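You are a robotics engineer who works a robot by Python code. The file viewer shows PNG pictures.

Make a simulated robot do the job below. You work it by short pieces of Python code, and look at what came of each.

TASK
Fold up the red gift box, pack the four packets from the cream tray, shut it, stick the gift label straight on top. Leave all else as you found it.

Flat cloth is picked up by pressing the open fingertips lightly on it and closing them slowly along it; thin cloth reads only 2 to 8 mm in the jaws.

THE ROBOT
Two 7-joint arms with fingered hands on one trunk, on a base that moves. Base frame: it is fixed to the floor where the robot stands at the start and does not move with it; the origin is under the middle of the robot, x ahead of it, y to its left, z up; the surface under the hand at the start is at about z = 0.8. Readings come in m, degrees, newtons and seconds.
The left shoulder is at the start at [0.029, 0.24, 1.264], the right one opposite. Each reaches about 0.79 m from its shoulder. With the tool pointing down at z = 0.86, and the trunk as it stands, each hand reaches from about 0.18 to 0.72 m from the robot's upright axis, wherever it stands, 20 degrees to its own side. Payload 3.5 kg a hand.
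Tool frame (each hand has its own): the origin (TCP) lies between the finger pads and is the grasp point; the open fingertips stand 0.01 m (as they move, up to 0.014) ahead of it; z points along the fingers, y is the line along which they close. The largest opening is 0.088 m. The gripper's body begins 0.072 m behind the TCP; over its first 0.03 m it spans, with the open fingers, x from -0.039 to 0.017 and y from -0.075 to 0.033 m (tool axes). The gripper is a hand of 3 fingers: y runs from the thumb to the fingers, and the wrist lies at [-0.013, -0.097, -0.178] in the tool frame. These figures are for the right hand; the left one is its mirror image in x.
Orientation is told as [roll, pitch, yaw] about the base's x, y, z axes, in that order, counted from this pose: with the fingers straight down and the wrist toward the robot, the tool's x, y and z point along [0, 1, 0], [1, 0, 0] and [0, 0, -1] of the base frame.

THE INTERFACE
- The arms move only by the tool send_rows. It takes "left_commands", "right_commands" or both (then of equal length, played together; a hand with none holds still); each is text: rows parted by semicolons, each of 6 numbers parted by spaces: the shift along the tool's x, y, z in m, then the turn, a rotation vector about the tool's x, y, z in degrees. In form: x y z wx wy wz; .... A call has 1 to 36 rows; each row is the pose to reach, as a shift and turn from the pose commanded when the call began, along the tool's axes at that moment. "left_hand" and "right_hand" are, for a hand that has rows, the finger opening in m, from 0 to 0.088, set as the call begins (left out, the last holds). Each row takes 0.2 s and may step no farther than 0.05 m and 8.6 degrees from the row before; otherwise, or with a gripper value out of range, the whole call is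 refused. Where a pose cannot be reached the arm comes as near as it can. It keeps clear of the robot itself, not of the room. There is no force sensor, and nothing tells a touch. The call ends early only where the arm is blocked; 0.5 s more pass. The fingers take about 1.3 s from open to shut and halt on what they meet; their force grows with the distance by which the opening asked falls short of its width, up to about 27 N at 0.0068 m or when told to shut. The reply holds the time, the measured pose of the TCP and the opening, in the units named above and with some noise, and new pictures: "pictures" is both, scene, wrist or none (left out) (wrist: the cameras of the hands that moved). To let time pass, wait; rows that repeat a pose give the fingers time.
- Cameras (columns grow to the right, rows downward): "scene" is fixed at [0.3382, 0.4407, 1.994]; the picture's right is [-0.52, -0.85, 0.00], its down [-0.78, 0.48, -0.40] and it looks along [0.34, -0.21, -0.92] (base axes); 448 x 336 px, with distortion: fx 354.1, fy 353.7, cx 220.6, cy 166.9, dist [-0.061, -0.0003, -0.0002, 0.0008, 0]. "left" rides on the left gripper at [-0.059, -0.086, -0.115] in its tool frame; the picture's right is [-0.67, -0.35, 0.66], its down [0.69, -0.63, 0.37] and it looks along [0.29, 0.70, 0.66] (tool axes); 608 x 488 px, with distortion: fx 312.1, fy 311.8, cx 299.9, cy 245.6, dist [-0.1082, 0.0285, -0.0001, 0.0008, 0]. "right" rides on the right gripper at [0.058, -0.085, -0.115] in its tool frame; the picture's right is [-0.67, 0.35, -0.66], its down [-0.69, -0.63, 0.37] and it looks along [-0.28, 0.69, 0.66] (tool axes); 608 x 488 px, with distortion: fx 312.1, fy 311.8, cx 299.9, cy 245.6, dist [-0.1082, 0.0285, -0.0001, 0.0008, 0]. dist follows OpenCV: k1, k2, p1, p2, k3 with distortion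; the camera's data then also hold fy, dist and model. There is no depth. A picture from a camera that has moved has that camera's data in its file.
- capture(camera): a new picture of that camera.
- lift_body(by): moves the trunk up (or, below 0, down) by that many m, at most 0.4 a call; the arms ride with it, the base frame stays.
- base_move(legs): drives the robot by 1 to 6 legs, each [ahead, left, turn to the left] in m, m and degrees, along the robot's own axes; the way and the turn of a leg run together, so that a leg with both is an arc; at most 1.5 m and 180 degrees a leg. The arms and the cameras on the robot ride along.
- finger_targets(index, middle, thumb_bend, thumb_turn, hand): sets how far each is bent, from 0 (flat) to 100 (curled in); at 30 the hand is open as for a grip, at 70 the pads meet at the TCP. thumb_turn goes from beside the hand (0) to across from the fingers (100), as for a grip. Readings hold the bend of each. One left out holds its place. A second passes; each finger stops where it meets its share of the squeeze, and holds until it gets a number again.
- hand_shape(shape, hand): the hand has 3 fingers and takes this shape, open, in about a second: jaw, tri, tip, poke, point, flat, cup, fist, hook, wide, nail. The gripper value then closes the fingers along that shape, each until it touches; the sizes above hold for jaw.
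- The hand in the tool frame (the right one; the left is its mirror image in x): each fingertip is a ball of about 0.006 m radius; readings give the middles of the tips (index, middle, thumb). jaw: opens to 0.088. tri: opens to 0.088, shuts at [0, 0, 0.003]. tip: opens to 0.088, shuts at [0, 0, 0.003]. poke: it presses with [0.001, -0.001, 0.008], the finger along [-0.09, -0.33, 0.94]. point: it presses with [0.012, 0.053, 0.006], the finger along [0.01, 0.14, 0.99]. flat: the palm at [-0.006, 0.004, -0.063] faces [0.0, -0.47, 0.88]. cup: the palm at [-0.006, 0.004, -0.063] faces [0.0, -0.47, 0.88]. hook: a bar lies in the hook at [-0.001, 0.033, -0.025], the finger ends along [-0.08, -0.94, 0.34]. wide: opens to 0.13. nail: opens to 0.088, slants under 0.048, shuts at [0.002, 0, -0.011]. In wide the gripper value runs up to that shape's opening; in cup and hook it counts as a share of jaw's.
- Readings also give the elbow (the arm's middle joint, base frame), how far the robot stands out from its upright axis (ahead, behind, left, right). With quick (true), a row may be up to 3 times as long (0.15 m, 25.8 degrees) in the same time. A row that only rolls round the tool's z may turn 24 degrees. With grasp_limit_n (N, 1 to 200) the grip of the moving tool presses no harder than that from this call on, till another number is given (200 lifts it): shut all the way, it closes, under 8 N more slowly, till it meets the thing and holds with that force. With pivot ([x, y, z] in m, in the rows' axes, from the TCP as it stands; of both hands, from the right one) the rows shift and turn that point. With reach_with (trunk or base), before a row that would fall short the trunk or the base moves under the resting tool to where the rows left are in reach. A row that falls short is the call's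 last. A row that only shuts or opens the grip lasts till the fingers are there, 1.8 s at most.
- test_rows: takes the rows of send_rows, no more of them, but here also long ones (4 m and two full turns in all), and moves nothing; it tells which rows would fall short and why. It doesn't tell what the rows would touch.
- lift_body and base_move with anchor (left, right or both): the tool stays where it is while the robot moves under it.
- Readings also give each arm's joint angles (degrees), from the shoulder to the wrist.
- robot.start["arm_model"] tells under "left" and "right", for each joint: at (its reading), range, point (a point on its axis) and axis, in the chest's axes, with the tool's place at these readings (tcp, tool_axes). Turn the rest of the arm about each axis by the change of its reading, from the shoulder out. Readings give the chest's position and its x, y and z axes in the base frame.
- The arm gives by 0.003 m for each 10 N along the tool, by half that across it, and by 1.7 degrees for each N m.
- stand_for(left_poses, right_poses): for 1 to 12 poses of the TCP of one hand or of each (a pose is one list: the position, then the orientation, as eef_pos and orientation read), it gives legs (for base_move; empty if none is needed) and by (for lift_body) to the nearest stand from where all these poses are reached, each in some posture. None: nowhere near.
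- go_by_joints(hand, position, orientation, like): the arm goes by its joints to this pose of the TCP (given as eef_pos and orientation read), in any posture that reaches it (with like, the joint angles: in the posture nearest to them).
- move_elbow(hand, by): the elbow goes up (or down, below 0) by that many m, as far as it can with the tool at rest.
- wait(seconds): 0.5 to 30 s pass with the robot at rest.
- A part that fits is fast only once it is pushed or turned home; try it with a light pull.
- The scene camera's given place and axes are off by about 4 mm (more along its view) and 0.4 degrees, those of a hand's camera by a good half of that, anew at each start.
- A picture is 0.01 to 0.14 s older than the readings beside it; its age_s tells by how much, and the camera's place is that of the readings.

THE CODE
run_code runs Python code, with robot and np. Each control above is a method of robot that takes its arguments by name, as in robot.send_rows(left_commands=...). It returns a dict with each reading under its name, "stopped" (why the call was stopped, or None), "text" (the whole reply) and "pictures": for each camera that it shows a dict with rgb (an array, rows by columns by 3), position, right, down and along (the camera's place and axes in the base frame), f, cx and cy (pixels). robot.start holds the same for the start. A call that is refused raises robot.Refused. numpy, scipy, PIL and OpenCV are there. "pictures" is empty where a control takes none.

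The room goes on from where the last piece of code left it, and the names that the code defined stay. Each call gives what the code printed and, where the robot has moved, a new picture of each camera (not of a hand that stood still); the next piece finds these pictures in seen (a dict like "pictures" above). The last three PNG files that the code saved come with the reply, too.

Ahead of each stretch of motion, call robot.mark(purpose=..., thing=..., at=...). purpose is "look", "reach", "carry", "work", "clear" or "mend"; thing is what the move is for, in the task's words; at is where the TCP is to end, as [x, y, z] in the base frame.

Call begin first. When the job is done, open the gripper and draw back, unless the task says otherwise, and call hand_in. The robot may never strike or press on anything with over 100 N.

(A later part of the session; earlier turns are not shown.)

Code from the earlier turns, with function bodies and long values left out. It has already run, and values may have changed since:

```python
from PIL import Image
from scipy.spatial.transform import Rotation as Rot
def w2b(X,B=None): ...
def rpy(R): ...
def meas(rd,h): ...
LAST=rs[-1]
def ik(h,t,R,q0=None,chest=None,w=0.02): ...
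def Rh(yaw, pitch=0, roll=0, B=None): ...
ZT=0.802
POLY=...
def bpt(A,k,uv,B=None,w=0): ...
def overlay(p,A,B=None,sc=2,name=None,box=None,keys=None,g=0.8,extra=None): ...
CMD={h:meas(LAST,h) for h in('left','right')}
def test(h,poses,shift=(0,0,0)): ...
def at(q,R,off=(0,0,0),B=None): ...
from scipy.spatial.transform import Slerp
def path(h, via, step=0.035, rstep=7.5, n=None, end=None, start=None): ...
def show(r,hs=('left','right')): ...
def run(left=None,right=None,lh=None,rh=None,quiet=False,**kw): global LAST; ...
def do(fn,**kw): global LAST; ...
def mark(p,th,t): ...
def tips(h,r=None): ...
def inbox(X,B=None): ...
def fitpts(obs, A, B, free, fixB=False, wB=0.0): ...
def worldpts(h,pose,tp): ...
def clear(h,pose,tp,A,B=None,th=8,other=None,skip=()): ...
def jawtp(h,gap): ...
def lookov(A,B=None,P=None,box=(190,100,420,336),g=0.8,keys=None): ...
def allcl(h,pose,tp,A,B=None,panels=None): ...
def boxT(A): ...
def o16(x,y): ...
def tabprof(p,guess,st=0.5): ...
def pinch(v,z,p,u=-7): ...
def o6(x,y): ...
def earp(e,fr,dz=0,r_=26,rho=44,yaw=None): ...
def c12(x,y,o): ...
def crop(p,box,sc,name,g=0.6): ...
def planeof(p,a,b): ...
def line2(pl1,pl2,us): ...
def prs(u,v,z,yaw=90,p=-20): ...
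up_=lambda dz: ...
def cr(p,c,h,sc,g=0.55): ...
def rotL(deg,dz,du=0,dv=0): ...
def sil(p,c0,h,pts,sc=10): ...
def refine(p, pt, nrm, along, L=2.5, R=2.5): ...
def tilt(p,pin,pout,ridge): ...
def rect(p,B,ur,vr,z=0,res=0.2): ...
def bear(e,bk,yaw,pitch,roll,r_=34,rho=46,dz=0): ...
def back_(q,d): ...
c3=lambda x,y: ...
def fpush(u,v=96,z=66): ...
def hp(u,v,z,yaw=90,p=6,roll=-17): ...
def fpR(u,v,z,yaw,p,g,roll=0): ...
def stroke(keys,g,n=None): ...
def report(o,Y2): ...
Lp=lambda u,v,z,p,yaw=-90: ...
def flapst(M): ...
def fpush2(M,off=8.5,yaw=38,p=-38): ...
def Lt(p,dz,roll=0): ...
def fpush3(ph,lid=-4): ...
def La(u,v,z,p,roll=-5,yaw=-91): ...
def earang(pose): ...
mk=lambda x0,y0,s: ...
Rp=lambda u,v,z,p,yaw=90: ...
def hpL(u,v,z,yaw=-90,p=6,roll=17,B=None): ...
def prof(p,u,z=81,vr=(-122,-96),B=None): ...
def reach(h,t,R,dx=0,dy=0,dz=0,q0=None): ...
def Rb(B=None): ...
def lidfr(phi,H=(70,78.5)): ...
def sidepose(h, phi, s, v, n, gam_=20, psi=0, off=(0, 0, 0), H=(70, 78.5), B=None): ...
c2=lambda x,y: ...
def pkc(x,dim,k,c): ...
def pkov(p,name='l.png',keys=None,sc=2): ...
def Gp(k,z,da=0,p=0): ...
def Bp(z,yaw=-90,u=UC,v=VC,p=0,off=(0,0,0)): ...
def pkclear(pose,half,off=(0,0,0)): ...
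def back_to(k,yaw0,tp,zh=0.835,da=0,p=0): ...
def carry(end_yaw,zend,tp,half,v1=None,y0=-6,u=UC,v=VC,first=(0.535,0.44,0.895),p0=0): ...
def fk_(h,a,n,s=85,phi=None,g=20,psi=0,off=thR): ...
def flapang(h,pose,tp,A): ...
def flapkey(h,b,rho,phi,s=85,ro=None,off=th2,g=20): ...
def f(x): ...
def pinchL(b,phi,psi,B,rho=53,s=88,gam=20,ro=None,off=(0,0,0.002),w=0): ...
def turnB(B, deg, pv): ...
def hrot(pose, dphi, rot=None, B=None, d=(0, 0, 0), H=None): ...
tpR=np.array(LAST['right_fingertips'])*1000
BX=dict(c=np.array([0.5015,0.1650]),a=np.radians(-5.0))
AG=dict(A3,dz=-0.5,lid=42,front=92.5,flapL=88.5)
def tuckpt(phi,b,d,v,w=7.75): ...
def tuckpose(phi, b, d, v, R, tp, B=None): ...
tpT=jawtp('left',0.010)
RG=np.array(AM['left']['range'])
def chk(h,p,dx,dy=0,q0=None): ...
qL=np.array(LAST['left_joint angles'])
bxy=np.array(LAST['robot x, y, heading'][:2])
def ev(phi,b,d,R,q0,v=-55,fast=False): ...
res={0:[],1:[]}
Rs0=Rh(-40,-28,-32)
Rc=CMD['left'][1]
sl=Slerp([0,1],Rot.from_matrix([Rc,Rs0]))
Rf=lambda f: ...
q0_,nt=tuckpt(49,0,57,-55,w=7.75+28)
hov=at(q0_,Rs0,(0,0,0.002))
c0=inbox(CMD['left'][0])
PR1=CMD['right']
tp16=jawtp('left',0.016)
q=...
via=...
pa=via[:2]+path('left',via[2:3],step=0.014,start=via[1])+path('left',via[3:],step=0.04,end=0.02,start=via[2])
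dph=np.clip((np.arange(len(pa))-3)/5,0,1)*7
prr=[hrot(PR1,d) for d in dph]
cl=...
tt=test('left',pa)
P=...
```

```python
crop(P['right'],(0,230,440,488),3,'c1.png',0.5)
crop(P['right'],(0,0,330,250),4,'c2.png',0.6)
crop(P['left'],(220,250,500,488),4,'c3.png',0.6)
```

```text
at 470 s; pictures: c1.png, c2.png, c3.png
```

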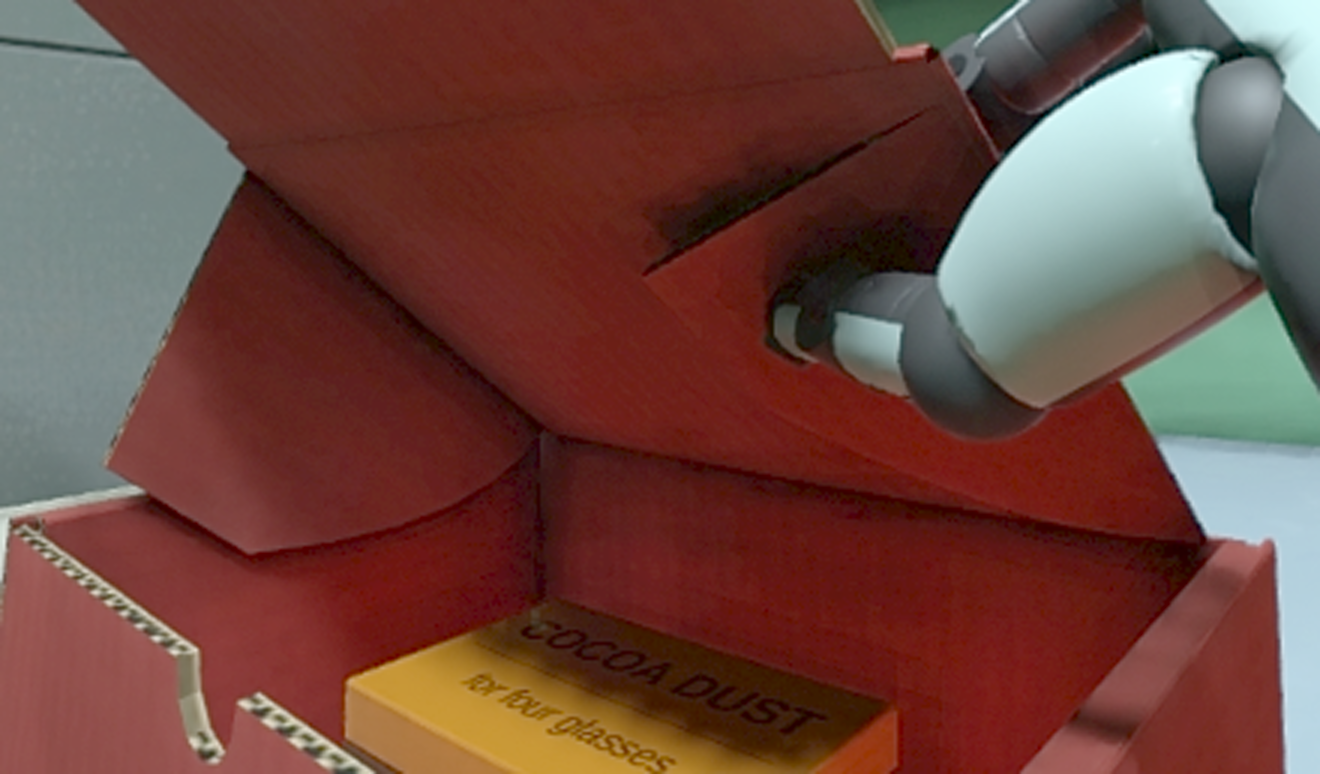

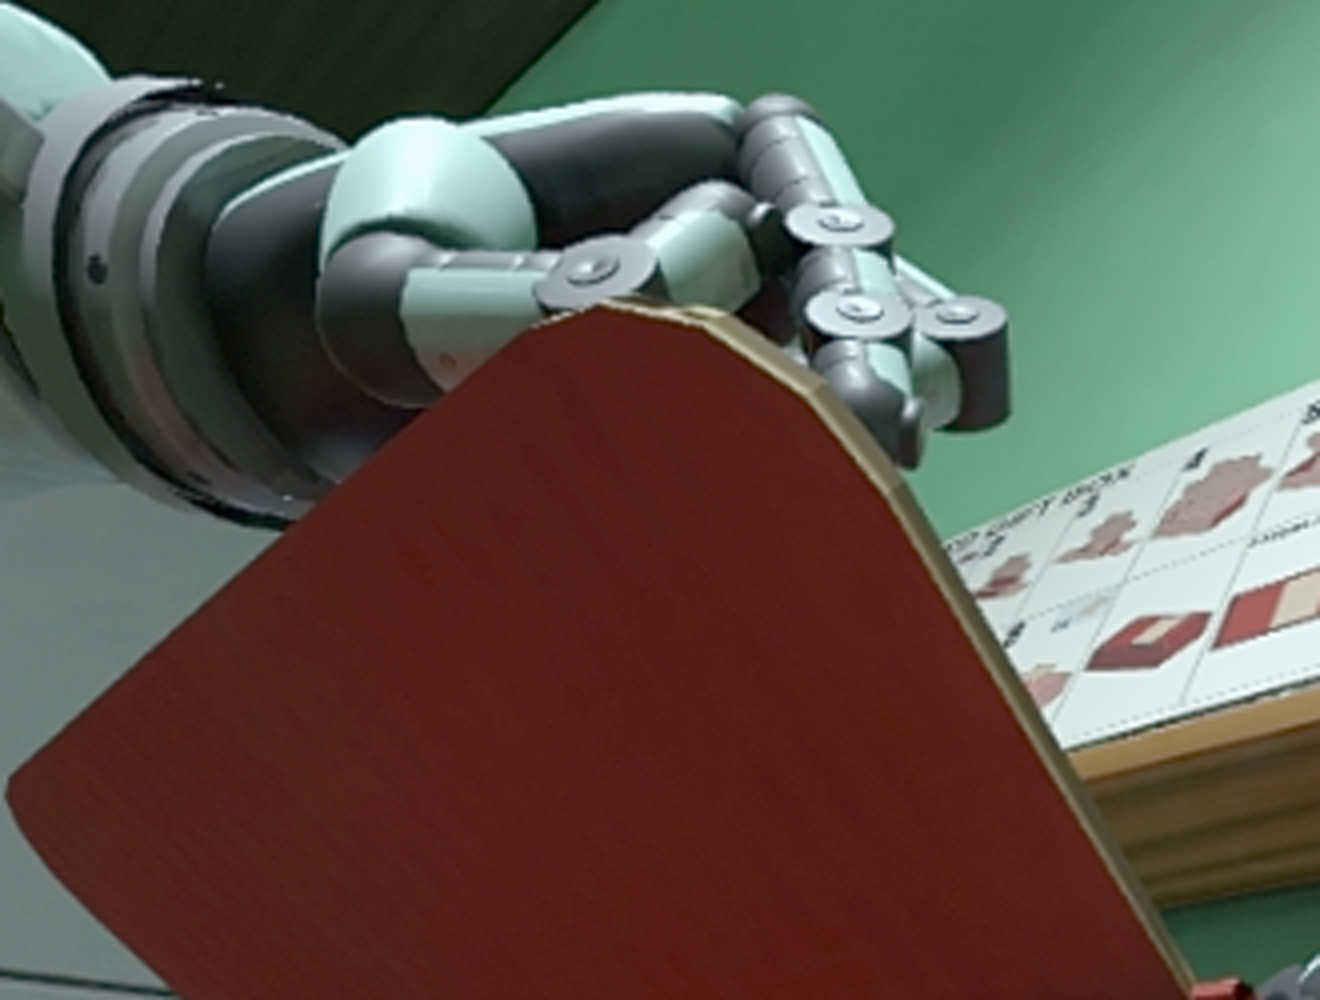

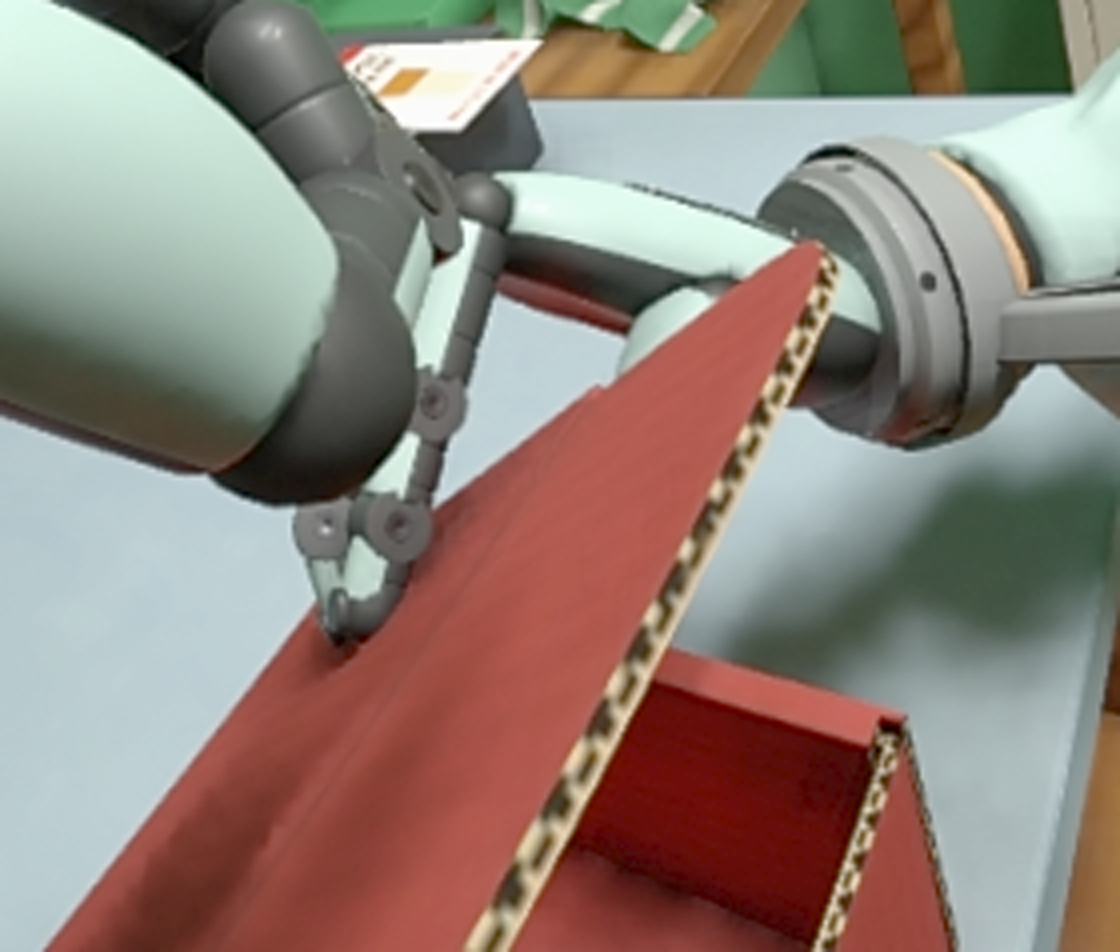

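```python
m1=mk(0,230,3);m2=mk(0,0,4);m3=mk(220,250,4)
Ps,Pl,Pr=P['scene'],P['left'],P['right']
FE=((-146,-110),(-146,110));TE=((347,-77),(347,77))
obs=[(Pr,m1(250,554),'flapL',(202,171),1.25),(Pr,m1(107,466),'flapL',(245,171),1.25),(Pr,m1(248,171),'flapL',(267,102),1.25),(Pr,m1(229,148),'lid',(274,102),1.25),(Pr,m1(930,58),'lid',(274,-102),1.25),(Pr,m1(1273,543),'outR',(68,-192),-1.25),(Pr,m1(350,768),'front',FE),(Pr,m1(30,535),'front',FE),(Pr,m1(190,652),'front',(-146,12)),(Pr,m1(250,702),'front',(-146,-12)),(Pr,m1(643,275),'flapR',(245,-171),-1.25),(Pr,m2(530,332),'tuck',TE,1.25),(Pr,m2(100,682),'tuck',TE,1.25),(Pr,m1(900,493),'lid',((146,-102),(146,102)),1.25),
(Pl,m3(600,386),'lid',(274,-102),-1.25),(Pl,m3(490,945),'tuck',TE),(Pl,m3(780,385),'tuck',TE),(Pl,m3(826,945),'front',FE),(Pl,m3(884,750),'front',FE),(Pl,m3(906,716),'outR',(-68,-192),-1.25)]
A4,B5=fitpts(obs,dict(AG,lid=50.5),BX,['lid','flapL','flapR','front','dz','tuck','back'])
_=fitpts([o for o in obs if o[0] is Pr],A4,B5,['lid','flapL','flapR','front','dz','tuck','back'])
_=fitpts([o for o in obs if o[0] is Pl],A4,B5,['lid','front','dz'],wB=0.2)
print(inbox(tips('right'),B5),inbox(tips('left'),B5))
print(inbox(bpt(A4,'lid',[(146,0),(274,0)],B5),B5),inbox(bpt(A4,'front',(-146,0),B5),B5))
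```

```text
c [0.5043 0.1665] yaw -6.03 {'lid': 49.7, 'flapL': 87.6, 'flapR': 172.3, 'front': 91.7, 'dz': -1.8, 'tuck': 1.0, 'back': 90.3} res [0.9 1.4 1.8 1.8 0.8 1.6 0.4 0.1 1.2 0.7 1.  1.9 0.1 1.3 2.9 0.1 0.1 1.7 0.6 2. ]
c [0.4995 0.1671] yaw -5.33 {'lid': 53.5, 'flapL': 89.4, 'flapR': 171.4, 'front': 95.6, 'dz': -1.1, 'tuck': -0.3, 'back': 86.4} res [1.  1.4 1.6 1.1 0.7 0.1 0.6 0.4 0.8 0.8 0.6 0.5 0.5 0.5]
c [0.5051 0.1654] yaw -6.7 {'lid': 49.7, 'front': 91.1, 'dz': -3.1} res [2.2 0.2 0.5 0.8 0.8 1.8]
[[ -2.8 -62.1 141.6]
 [  7.2 -66.7 133.1]
 [ -8.6 -64.6 127.6]] [[-44.4 -63.9 227.8]
 [-42.2 -29.4 248.3]
 [-52.  -43.9 257.5]]
[[ 67.   -0.   76.7]
 [-31.   -0.  159. ]] [[-65.2  -0.   76.7]]
at 470 s; pictures: none, as the robot has not moved
```

```python
BX=B5;AG=dict(A4);HG=(67.0,76.7)
def tuckpt(phi,b,d,v,w=7.5):
    o,es,no=lidfr(phi,HG);_,et,nt=lidfr(phi+b,(0,0))
    return o+es*128+et*d+nt*w+np.array([0,v,0]),nt
tipP=np.array([-0.8,4.0,3.5])
EX=np.array([[-8,22,-27,8.5],[-4,12,-11,8],[10,20,-21,9],[9,4,-19,8.5],[0,-33,-42,11],[-6,-12,-33,9]])
def pk(phi,b,d,R,v=-58,w=7.5): return at(tuckpt(phi,b,d,v,w)[0],R,tipP/1000)
tpP=np.array(LAST['left_fingertips'])*1000
def rep(phi,b,d,R,q0,v=-58):
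    p=pk(phi,b,d,R,v);nt=Rb()@tuckpt(phi,b,d,v)[1];nl=R.T@nt
    ex=((EX[:,:3]-tipP)@nl+6.25-EX[:,3]).round(0)
    f=np.array([0.09,-0.33,0.94]);q,e,el=ik('left',*p,q0)
    W=worldpts('left',p,jawtp('left',0.0));tor=min((np.hypot(X[:,0]-bxy[0],X[:,1]-bxy[1])*1000-r1).min() for X,r1 in W.values())
    cl=[c for c in clear('left',p,jawtp('left',0.0),dict(AG,lid=phi,tuck=b),th=10,other=worldpts('right',hrot(CMD['right'],phi-50),tpR)) if c[1] in('palm','wrist','cam') or c[2].startswith('other')]
    print(phi,b,d,inbox(p[0]),'ex',ex,'fang',round(np.degrees(np.arccos(-f@nl))),'nl',nl.round(2),'q',q.round(),round(e,1),'tor',round(tor),cl);return q
q=np.array(LAST['left_joint angles'])
Ra=CMD['left'][1]
for Re in (Rh(-35,-52,-5),Rh(-40,-55,5),Rh(-25,-52,-15)):
    sl=Slerp([0,1],Rot.from_matrix([Ra,Re]));q=np.array(LAST['left_joint angles']);print()
    for b,d,f in ((0,55,0),(30,54,0.1),(60,51,0.4),(90,48,0.75),(111,45,1)): q=rep(50,b,d,sl(f).as_matrix(),q)
    rep(63,111,43.5,Re,q)
```

```text
50 0 55 [-70.4 -53.1 200.4] ex [29. 13. 26. 12. -8.  5.] fang 36 nl [ 0.11  0.8  -0.59] q [  89.   50. -101.  115.  131.   17.  -24.] 0.0 tor 307 []
50 30 54 [-85.2 -53.1 176. ] ex [33. 15. 22. 11.  6. 16.] fang 23 nl [-0.29  0.62 -0.73] q [  88.   49. -105.  118.  130.   28.  -33.] 0.0 tor 284 []
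50 60 51 [-84.4 -53.4 148.5] ex [31. 14. 16. 10. 17. 23.] fang 27 nl [-0.53  0.35 -0.77] q [  83.   45. -108.  119.  126.   46.  -50.] 0.0 tor 261 []
50 90 48 [-71.  -53.8 126.4] ex [27. 12. 10.  9. 30. 29.] fang 37 nl [-0.62  0.02 -0.78] q [  75.   40. -107.  115.  117.   62.  -66.] 0.0 tor 252 []
50 111 45 [-56.4 -54.1 117.8] ex [21.  9.  6.  9. 38. 32.] fang 46 nl [-0.61 -0.22 -0.76] q [  71.   36. -105.  111.  110.   71.  -74.] 0.0 tor 247 []
63 111 43.5 [-62.6 -54.1  91.3] ex [15.  6. -0.  6. 40. 31.] fang 58 nl [-0.63 -0.42 -0.65] q [  67.   34. -106.  107.  106.   71.  -72.] 0.0 tor 242 []

50 0 55 [-70.4 -53.1 200.4] ex [29. 13. 26. 12. -8.  5.] fang 36 nl [ 0.11  0.8  -0.59] q [  89.   50. -101.  115.  131.   17.  -24.] 0.0 tor 307 []
50 30 54 [-85.2 -53.2 176. ] ex [33. 15. 22. 11.  5. 16.] fang 23 nl [-0.28  0.62 -0.73] q [  88.   48. -106.  118.  130.   29.  -34.] 0.0 tor 283 []
50 60 51 [-84.4 -53.5 148.5] ex [32. 14. 17. 11. 17. 23.] fang 25 nl [-0.49  0.37 -0.79] q [  83.   44. -108.  120.  126.   50.  -55.] 0.0 tor 256 []
50 90 48 [-71.1 -53.9 126.3] ex [28. 13. 13. 11. 30. 29.] fang 31 nl [-0.55  0.08 -0.83] q [  75.   38. -107.  116.  115.   68.  -73.] 0.0 tor 247 []
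50 111 45 [-56.5 -54.3 117.6] ex [24. 11.  9. 11. 38. 33.] fang 39 nl [-0.54 -0.15 -0.83] q [  69.   34. -105.  110.  106.   77.  -83.] 0.0 tor 231 []
63 111 43.5 [-62.7 -54.3  91.1] ex [18.  8.  3.  9. 41. 33.] fang 51 nl [-0.58 -0.35 -0.74] q [  66.   32. -106.  107.  102.   78.  -82.] 0.0 tor 226 []

50 0 55 [-70.4 -53.1 200.4] ex [29. 13. 26. 12. -8.  5.] fang 36 nl [ 0.11  0.8  -0.59] q [  89.   50. -101.  115.  131.   17.  -24.] 0.0 tor 307 []
50 30 54 [-85.2 -53.2 176. ] ex [33. 15. 22. 11.  5. 16.] fang 24 nl [-0.3   0.62 -0.73] q [  88.   49. -105.  118.  130.   28.  -33.] 0.0 tor 284 []
50 60 51 [-84.5 -53.5 148.4] ex [31. 14. 15.  9. 17. 22.] fang 29 nl [-0.56  0.34 -0.76] q [  82.   45. -107.  119.  125.   47.  -49.] 0.0 tor 260 []
50 90 48 [-71.1 -54.  126.3] ex [25. 11.  9.  9. 30. 29.] fang 40 nl [-0.65 -0.01 -0.76] q [  73.   40. -105.  115.  116.   63.  -63.] 0.0 tor 251 []
50 111 45 [-56.6 -54.4 117.7] ex [20.  9.  4.  8. 39. 32.] fang 48 nl [-0.61 -0.27 -0.74] q [  68.   36. -103.  111.  109.   72.  -70.] 0.0 tor 241 []
63 111 43.5 [-62.8 -54.4  91.1] ex [13.  6. -1.  6. 41. 31.] fang 60 nl [-0.61 -0.47 -0.64] q [  65.   34. -104.  107.  105.   73.  -69.] 0.0 tor 235 []
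at 470 s; pictures: none, as the robot has not moved
```

```python
mL=meas(LAST,'left')
X=np.r_[[tipP],EX[:,:3]]/1000@mL[1].T+mL[0]
im=overlay(P['right'],AG,BX,4,keys=[],extra=X,g=0.6);Image.fromarray(im[:700,:1200]).save('c1.png')
Re=Rh(-45,-55,12);Re2=Rh(-45,-55,18)
sl=Slerp([0,1],Rot.from_matrix([Ra,Re]));q=np.array(LAST['left_joint angles'])
for b,d,f in ((0,55,0),(30,54,0.12),(60,51,0.42),(90,48,0.76),(111,45,1)): q=rep(50,b,d,sl(f).as_matrix(),q)
rep(63,111,43.5,Re2,q)
p=pk(50,0,55,Ra);T_=np.linalg.inv(boxT(dict(AG,tuck=0))['tuck']);qq=w2b(EX[:,:3]/1000@p[1].T+p[0])-[0,0,ZT];print(((qq@T_[:3,:3].T+T_[:3,3])*1000).round())
```

```text
50 0 55 [-70.4 -53.1 200.4] ex [29. 13. 26. 12. -8.  5.] fang 36 nl [ 0.11  0.8  -0.59] q [  89.   50. -101.  115.  131.   17.  -24.] 0.0 tor 307 []
50 30 54 [-85.3 -53.2 176. ] ex [33. 15. 22. 12.  5. 15.] fang 23 nl [-0.26  0.63 -0.73] q [  89.   48. -106.  119.  131.   31.  -36.] 0.0 tor 280 []
50 60 51 [-84.5 -53.5 148.4] ex [33. 14. 18. 11. 17. 23.] fang 22 nl [-0.45  0.39 -0.8 ] q [  84.   43. -109.  120.  126.   53.  -58.] 0.0 tor 253 []
50 90 48 [-71.1 -53.9 126.3] ex [29. 13. 14. 12. 30. 29.] fang 28 nl [-0.51  0.1  -0.85] q [  75.   37. -108.  116.  115.   71.  -77.] 0.0 tor 244 []
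50 111 45 [-56.5 -54.3 117.7] ex [25. 11. 11. 12. 38. 33.] fang 36 nl [-0.5  -0.12 -0.86] q [  69.   33. -106.  110.  106.   80.  -88.] 0.0 tor 227 []
63 111 43.5 [-63.  -54.5  91.1] ex [21.  9.  7. 12. 44. 35.] fang 45 nl [-0.47 -0.32 -0.82] q [  64.   29. -105.  106.  102.   86.  -96.] 0.0 tor 200 []
[[345. -51. -39.]
 [337. -54. -22.]
 [328. -45. -36.]
 [331. -38. -22.]
 [358.  -7.  -5.]
 [354. -28. -16.]]
at 470 s; pictures: c1.png
```

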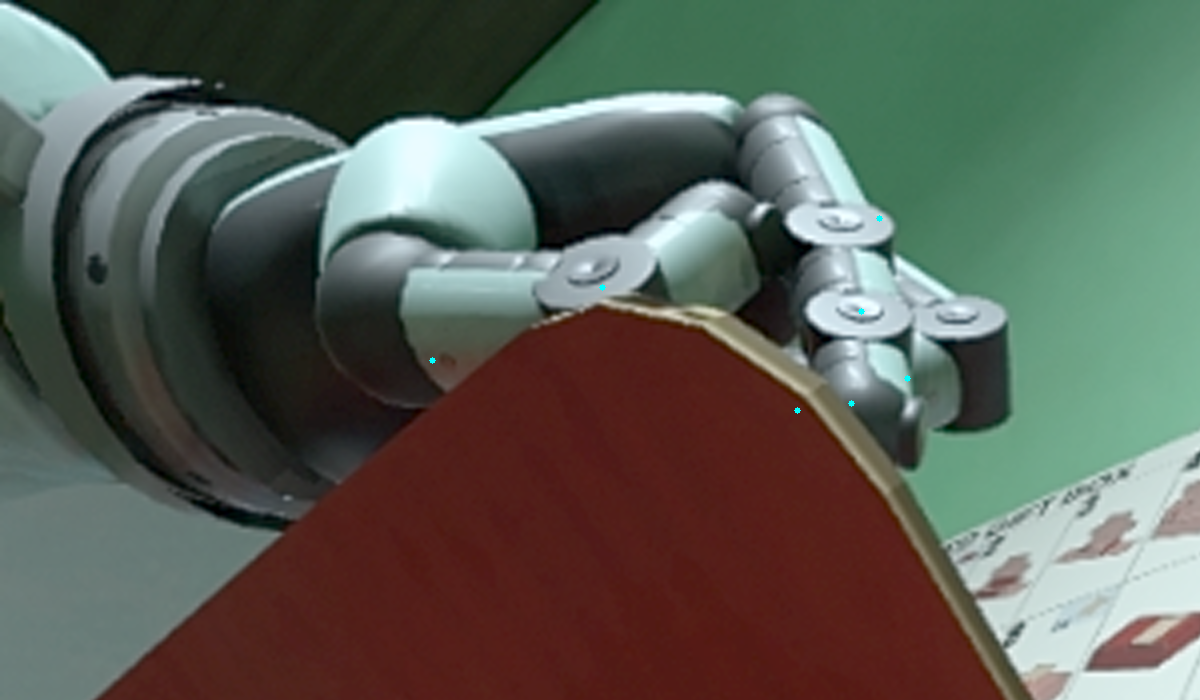

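```python
eL=meas(LAST,'left')[0]-CMD['left'][0];print(eL*1000)
def fix(p,e): return (p[0]-e,p[1])
fr=lambda b:np.interp(b,[0,30,60,90,111],[0,0.12,0.42,0.76,1]);dd=lambda b:np.interp(b,[0,30,60,90,111],[55,54,51,48,45])
ks=[fix(pk(50,b,dd(b),sl(fr(b)).as_matrix()),eL) for b in (0,15,30,45,57,68)]
pa=path('left',ks[:1],step=0.016)+path('left',ks[1:],step=0.009,start=ks[0])
print(len(pa),test('left',pa))
mark('work','tuck flap of the lid',pk(50,111,45,Re)[0])
r=run(left=pa)
print(inbox(tips('left')),inbox(tips('right')))
P=lookov(dict(AG,tuck=68))
```

```text
[ 1.893  -2.1762  0.0506]
11 ['every row is in reach']
{"left joints allow a turn about the tool's z of": [160.0, -240.0]}
left pos [0.4135 0.1208 0.9451] box [-85.5 -55.  143.1] rpy [-12.3, -42.3, -44.6] err mm [-1.7 -3.2  1.4] deg [-0.1 -0.1 -0.3] gap 0.0 bend [71.0, 93.0, 100.0, 100.0]
   tips [[-2.6, -2.1, 2.3], [8.2, -3.1, -39.0], [-5.5, -3.4, -33.7]] q [84.3, 41.1, -111.6, 121.0, 122.1, 61.5, -63.2]
[[ -87.7  -57.1  140.4]
 [ -96.2  -25.6  167.9]
 [-104.2  -37.7  166. ]] [[ -2.9 -63.8 135.9]
 [ 10.1 -65.4 131.9]
 [ -4.7 -64.1 120.3]]
at 473 s; pictures: scene, right, left, s.png, l.png, r.png
```

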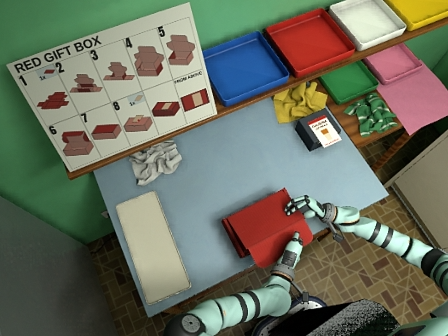

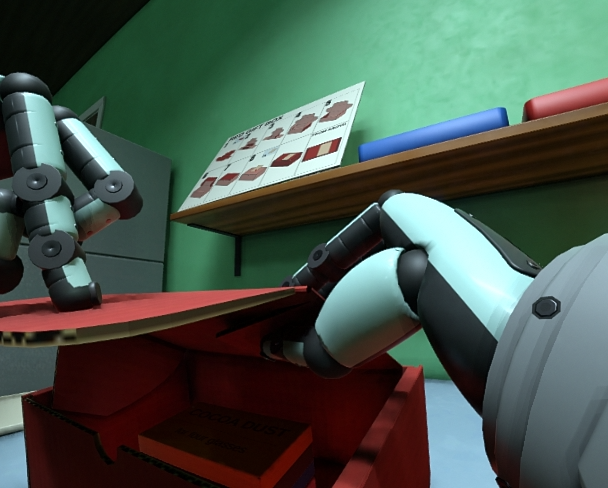

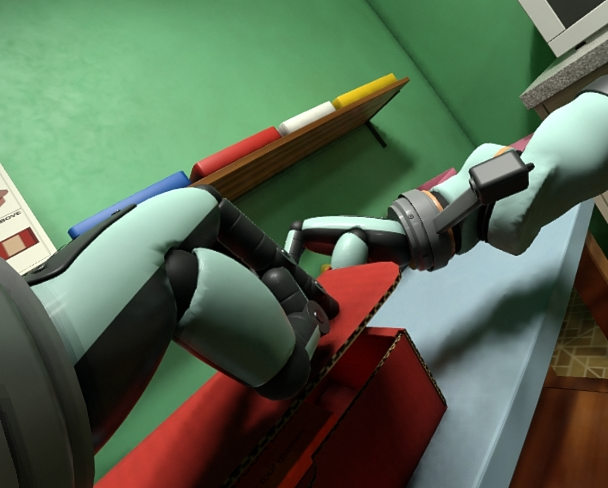

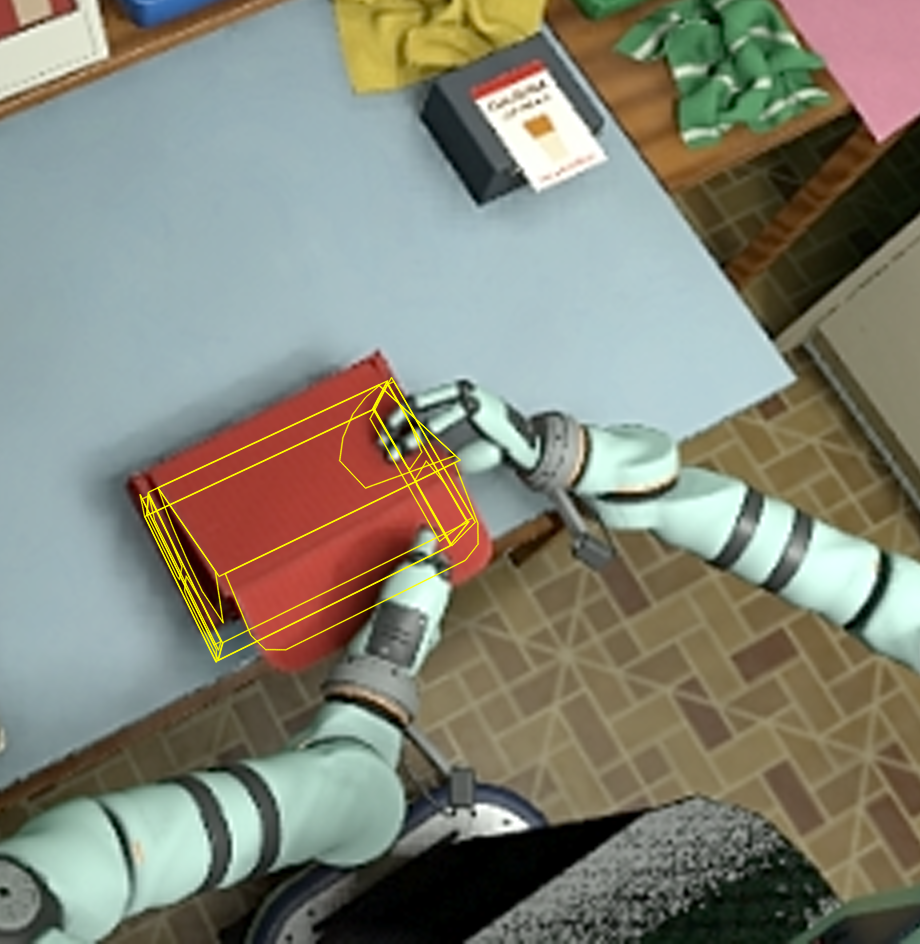

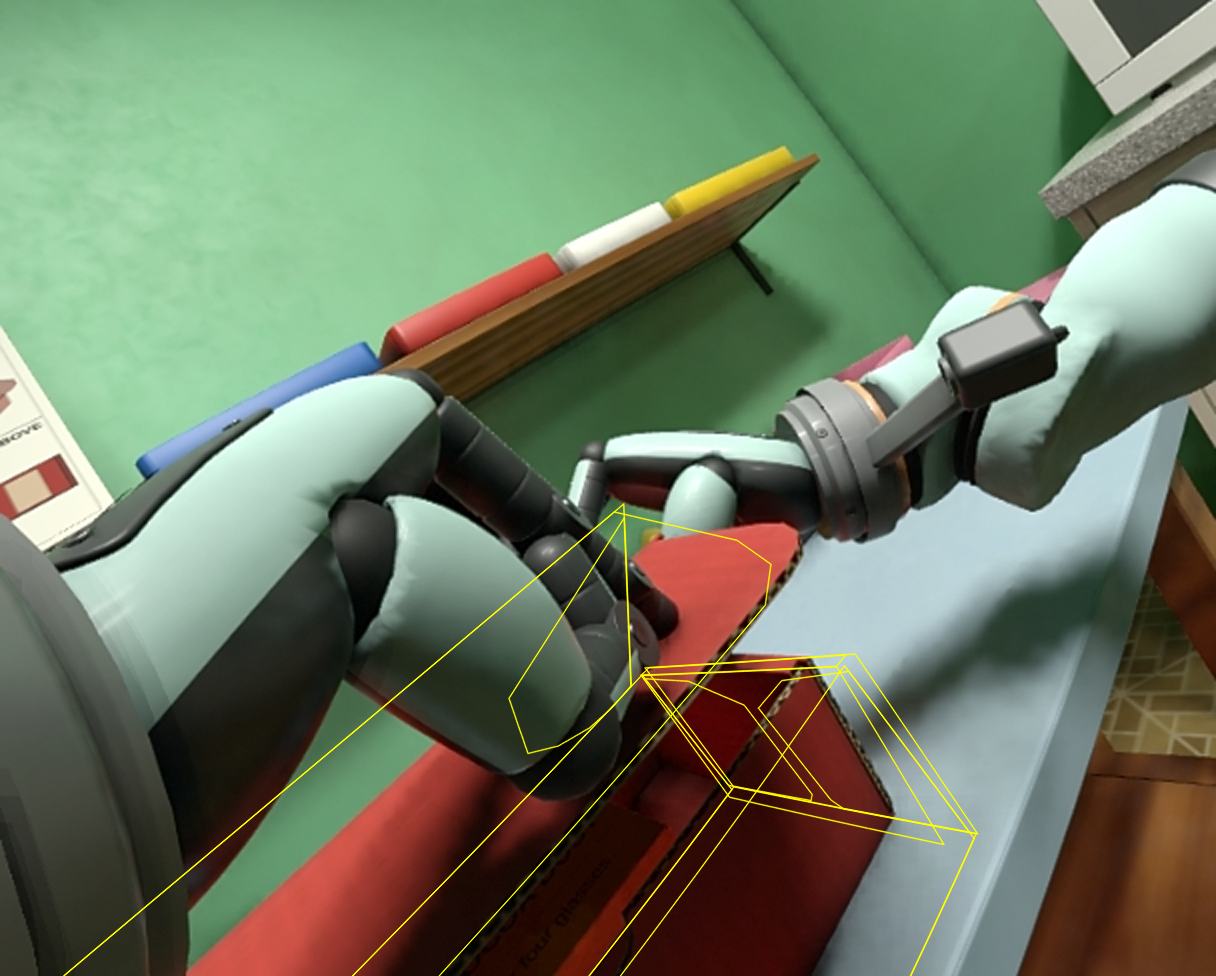

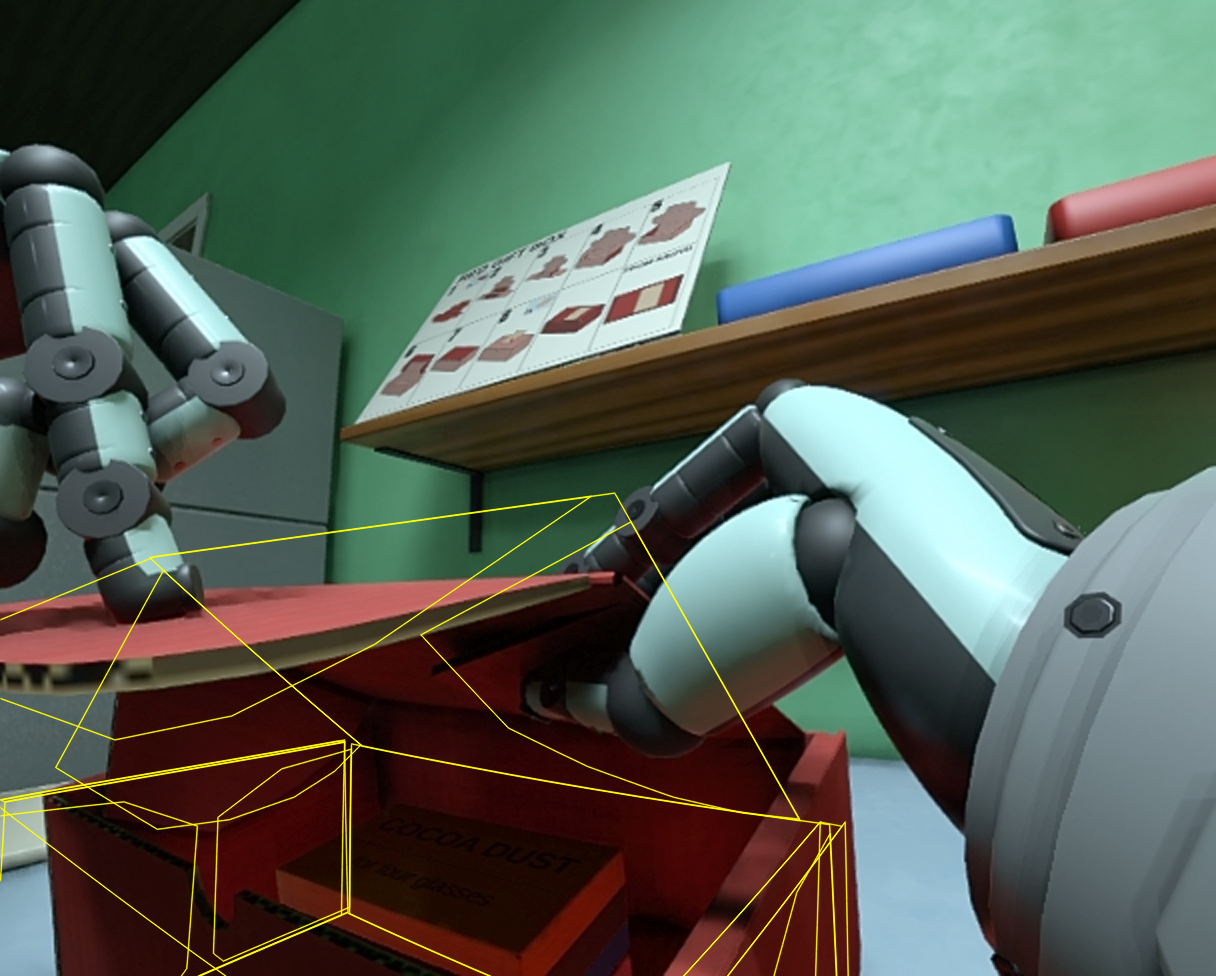

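```python
crop(P['right'],(0,260,440,488),3,'c1.png',0.5)
crop(P['scene'],(205,165,335,280),8,'c2.png',0.8)
crop(P['left'],(220,240,500,488),4,'c3.png',0.6)
```

```text
at 473 s; pictures: c1.png, c2.png, c3.png
```

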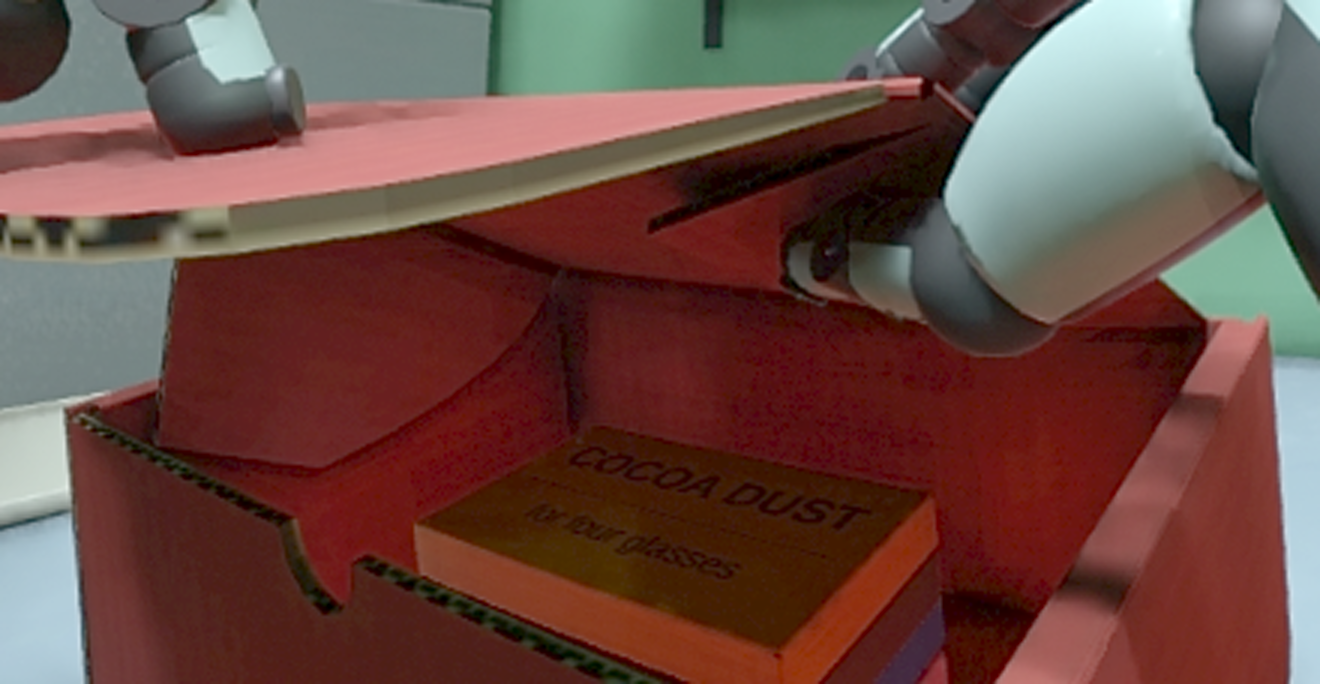

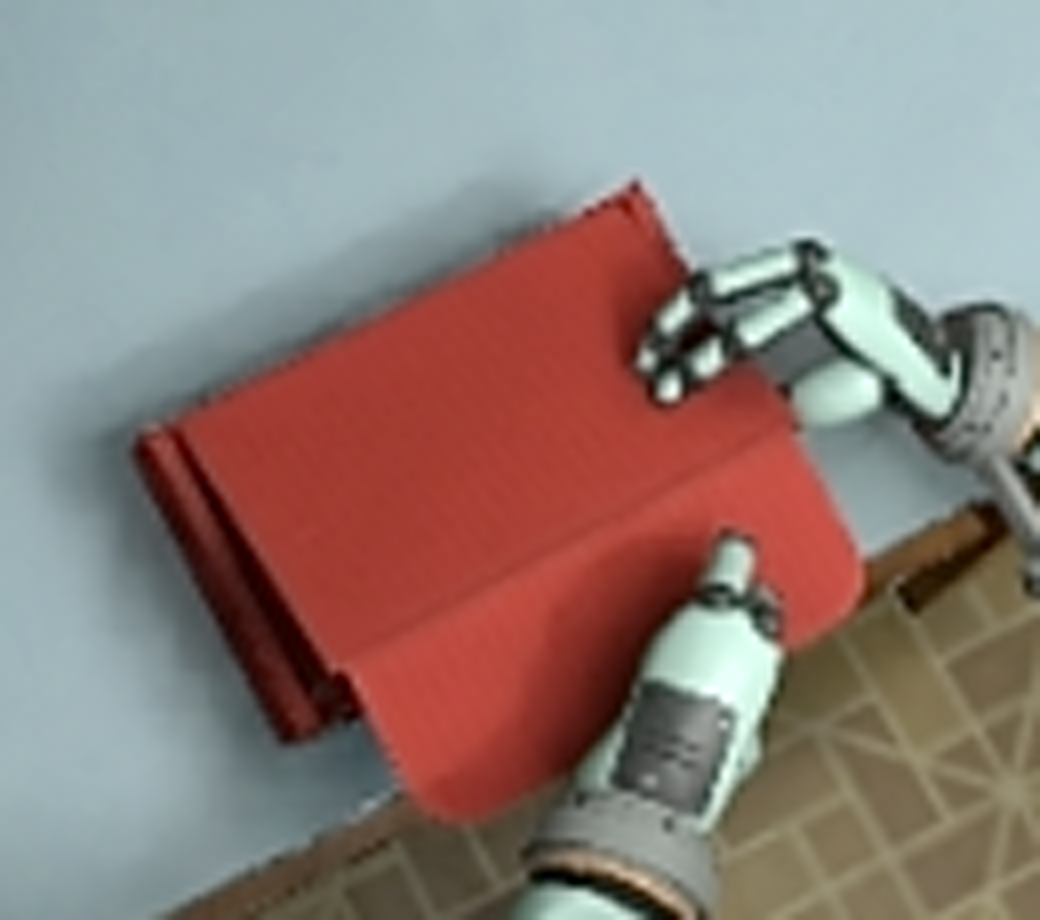

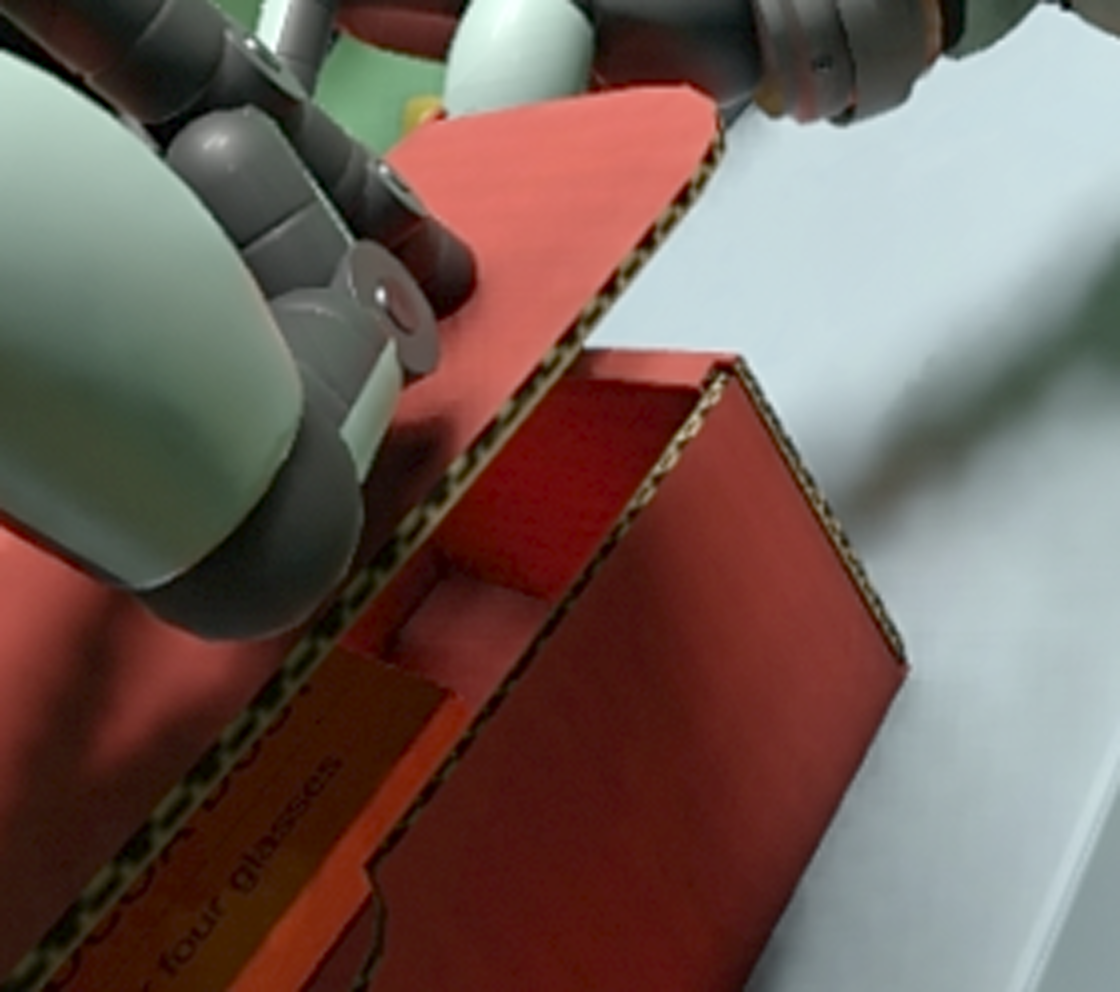

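```python
m1=mk(0,260,3);m2=mk(205,165,8);m3=mk(220,240,4)
Ps,Pl,Pr=P['scene'],P['left'],P['right']
obs=[(Pr,m1(325,467),'flapL',(202,171),1.25),(Pr,m1(157,444),'flapL',(245,171),1.25),(Pr,m1(921,88),'lid',(274,-102)),(Pr,m1(1266,320),'outR',(68,-192),-1.25),(Pr,m1(640,680),'front',FE),(Pr,m1(90,422),'front',FE),(Pr,m1(287,520),'front',(-146,12)),(Pr,m1(362,565),'front',(-146,-12)),(Pr,m1(650,233),'flapR',(245,-171),-1.25),(Pr,m1(20,235),'tuck',TE),(Pr,m1(600,155),'tuck',((274,-97),(325,-97))),(Pr,m1(66,410),'outL',(-68,192),-1.25),
(Ps,m2(636,180),'outR',(68,-192),-1.25),(Ps,m2(343,672),'lid',(274,102)),(Ps,m2(800,432),'lid',(274,-102)),(Ps,m2(143,440),'outL',(68,192),-1.25),
(Pl,m3(440,114),'lid',(274,-102),-1.25),(Pl,m3(30,975),'tuck',TE),(Pl,m3(680,205),'tuck',TE),(Pl,m3(372,868),'front',(-146,-12)),(Pl,m3(700,405),'front',FE),(Pl,m3(740,355),'outR',(-68,-192),-1.25),(Pl,m3(908,668),'base',(-68.5,-113.5),-1.25),(Pl,m3(750,985),'base',((-68.7,-113),(-68.7,113)),-1.25)]
A5,B6=fitpts(obs,dict(AG,lid=63,tuck=30),dict(c=BX['c']+[0.02,0],a=BX['a']),['lid','flapL','flapR','front','dz','tuck','rock','roll'])
print(inbox(tips('right'),B6),inbox(tips('left'),B6))
print('hinge,crease,tip',inbox(bpt(A5,'lid',[(146,0),(274,0)],B6),B6),inbox(bpt(A5,'tuck',(347,0),B6),B6),'base',inbox(bpt(A5,'base',POLY['base'],B6),B6))
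_=lookov(A5,B6,P)
```

```text
c [0.5335 0.1657] yaw -3.35 {'lid': 60.1, 'flapL': 88.4, 'flapR': 172.9, 'front': 91.8, 'dz': 23.4, 'tuck': 26.8, 'rock': -10.4, 'roll': 0.4} res [0.3 1.2 2.2 2.2 1.  0.5 0.7 0.4 2.  1.1 1.3 4.1 2.6 2.7 5.2 1.8 0.5 1.1 0.8 1.6 0.3 1.3 1.2 0.1]
[[-35.1 -64.5 135.9]
 [-22.1 -66.7 131.9]
 [-37.  -64.7 120.3]] [[-119.5  -53.9  140.4]
 [-126.5  -21.9  167.9]
 [-135.1  -33.7  166. ]]
hinge,crease,tip [[ 52.5  -0.5 100.4]
 [-68.4  -0.8 142.4]] [[-140.8   -0.8  132.6]] base [[ -65.6 -112.3   -1.9]
 [  67.1 -112.5   22.5]
 [  67.1  112.5   24.1]
 [ -65.6  112.7   -0.3]]
at 473 s; pictures: s.png, l.png, r.png
```

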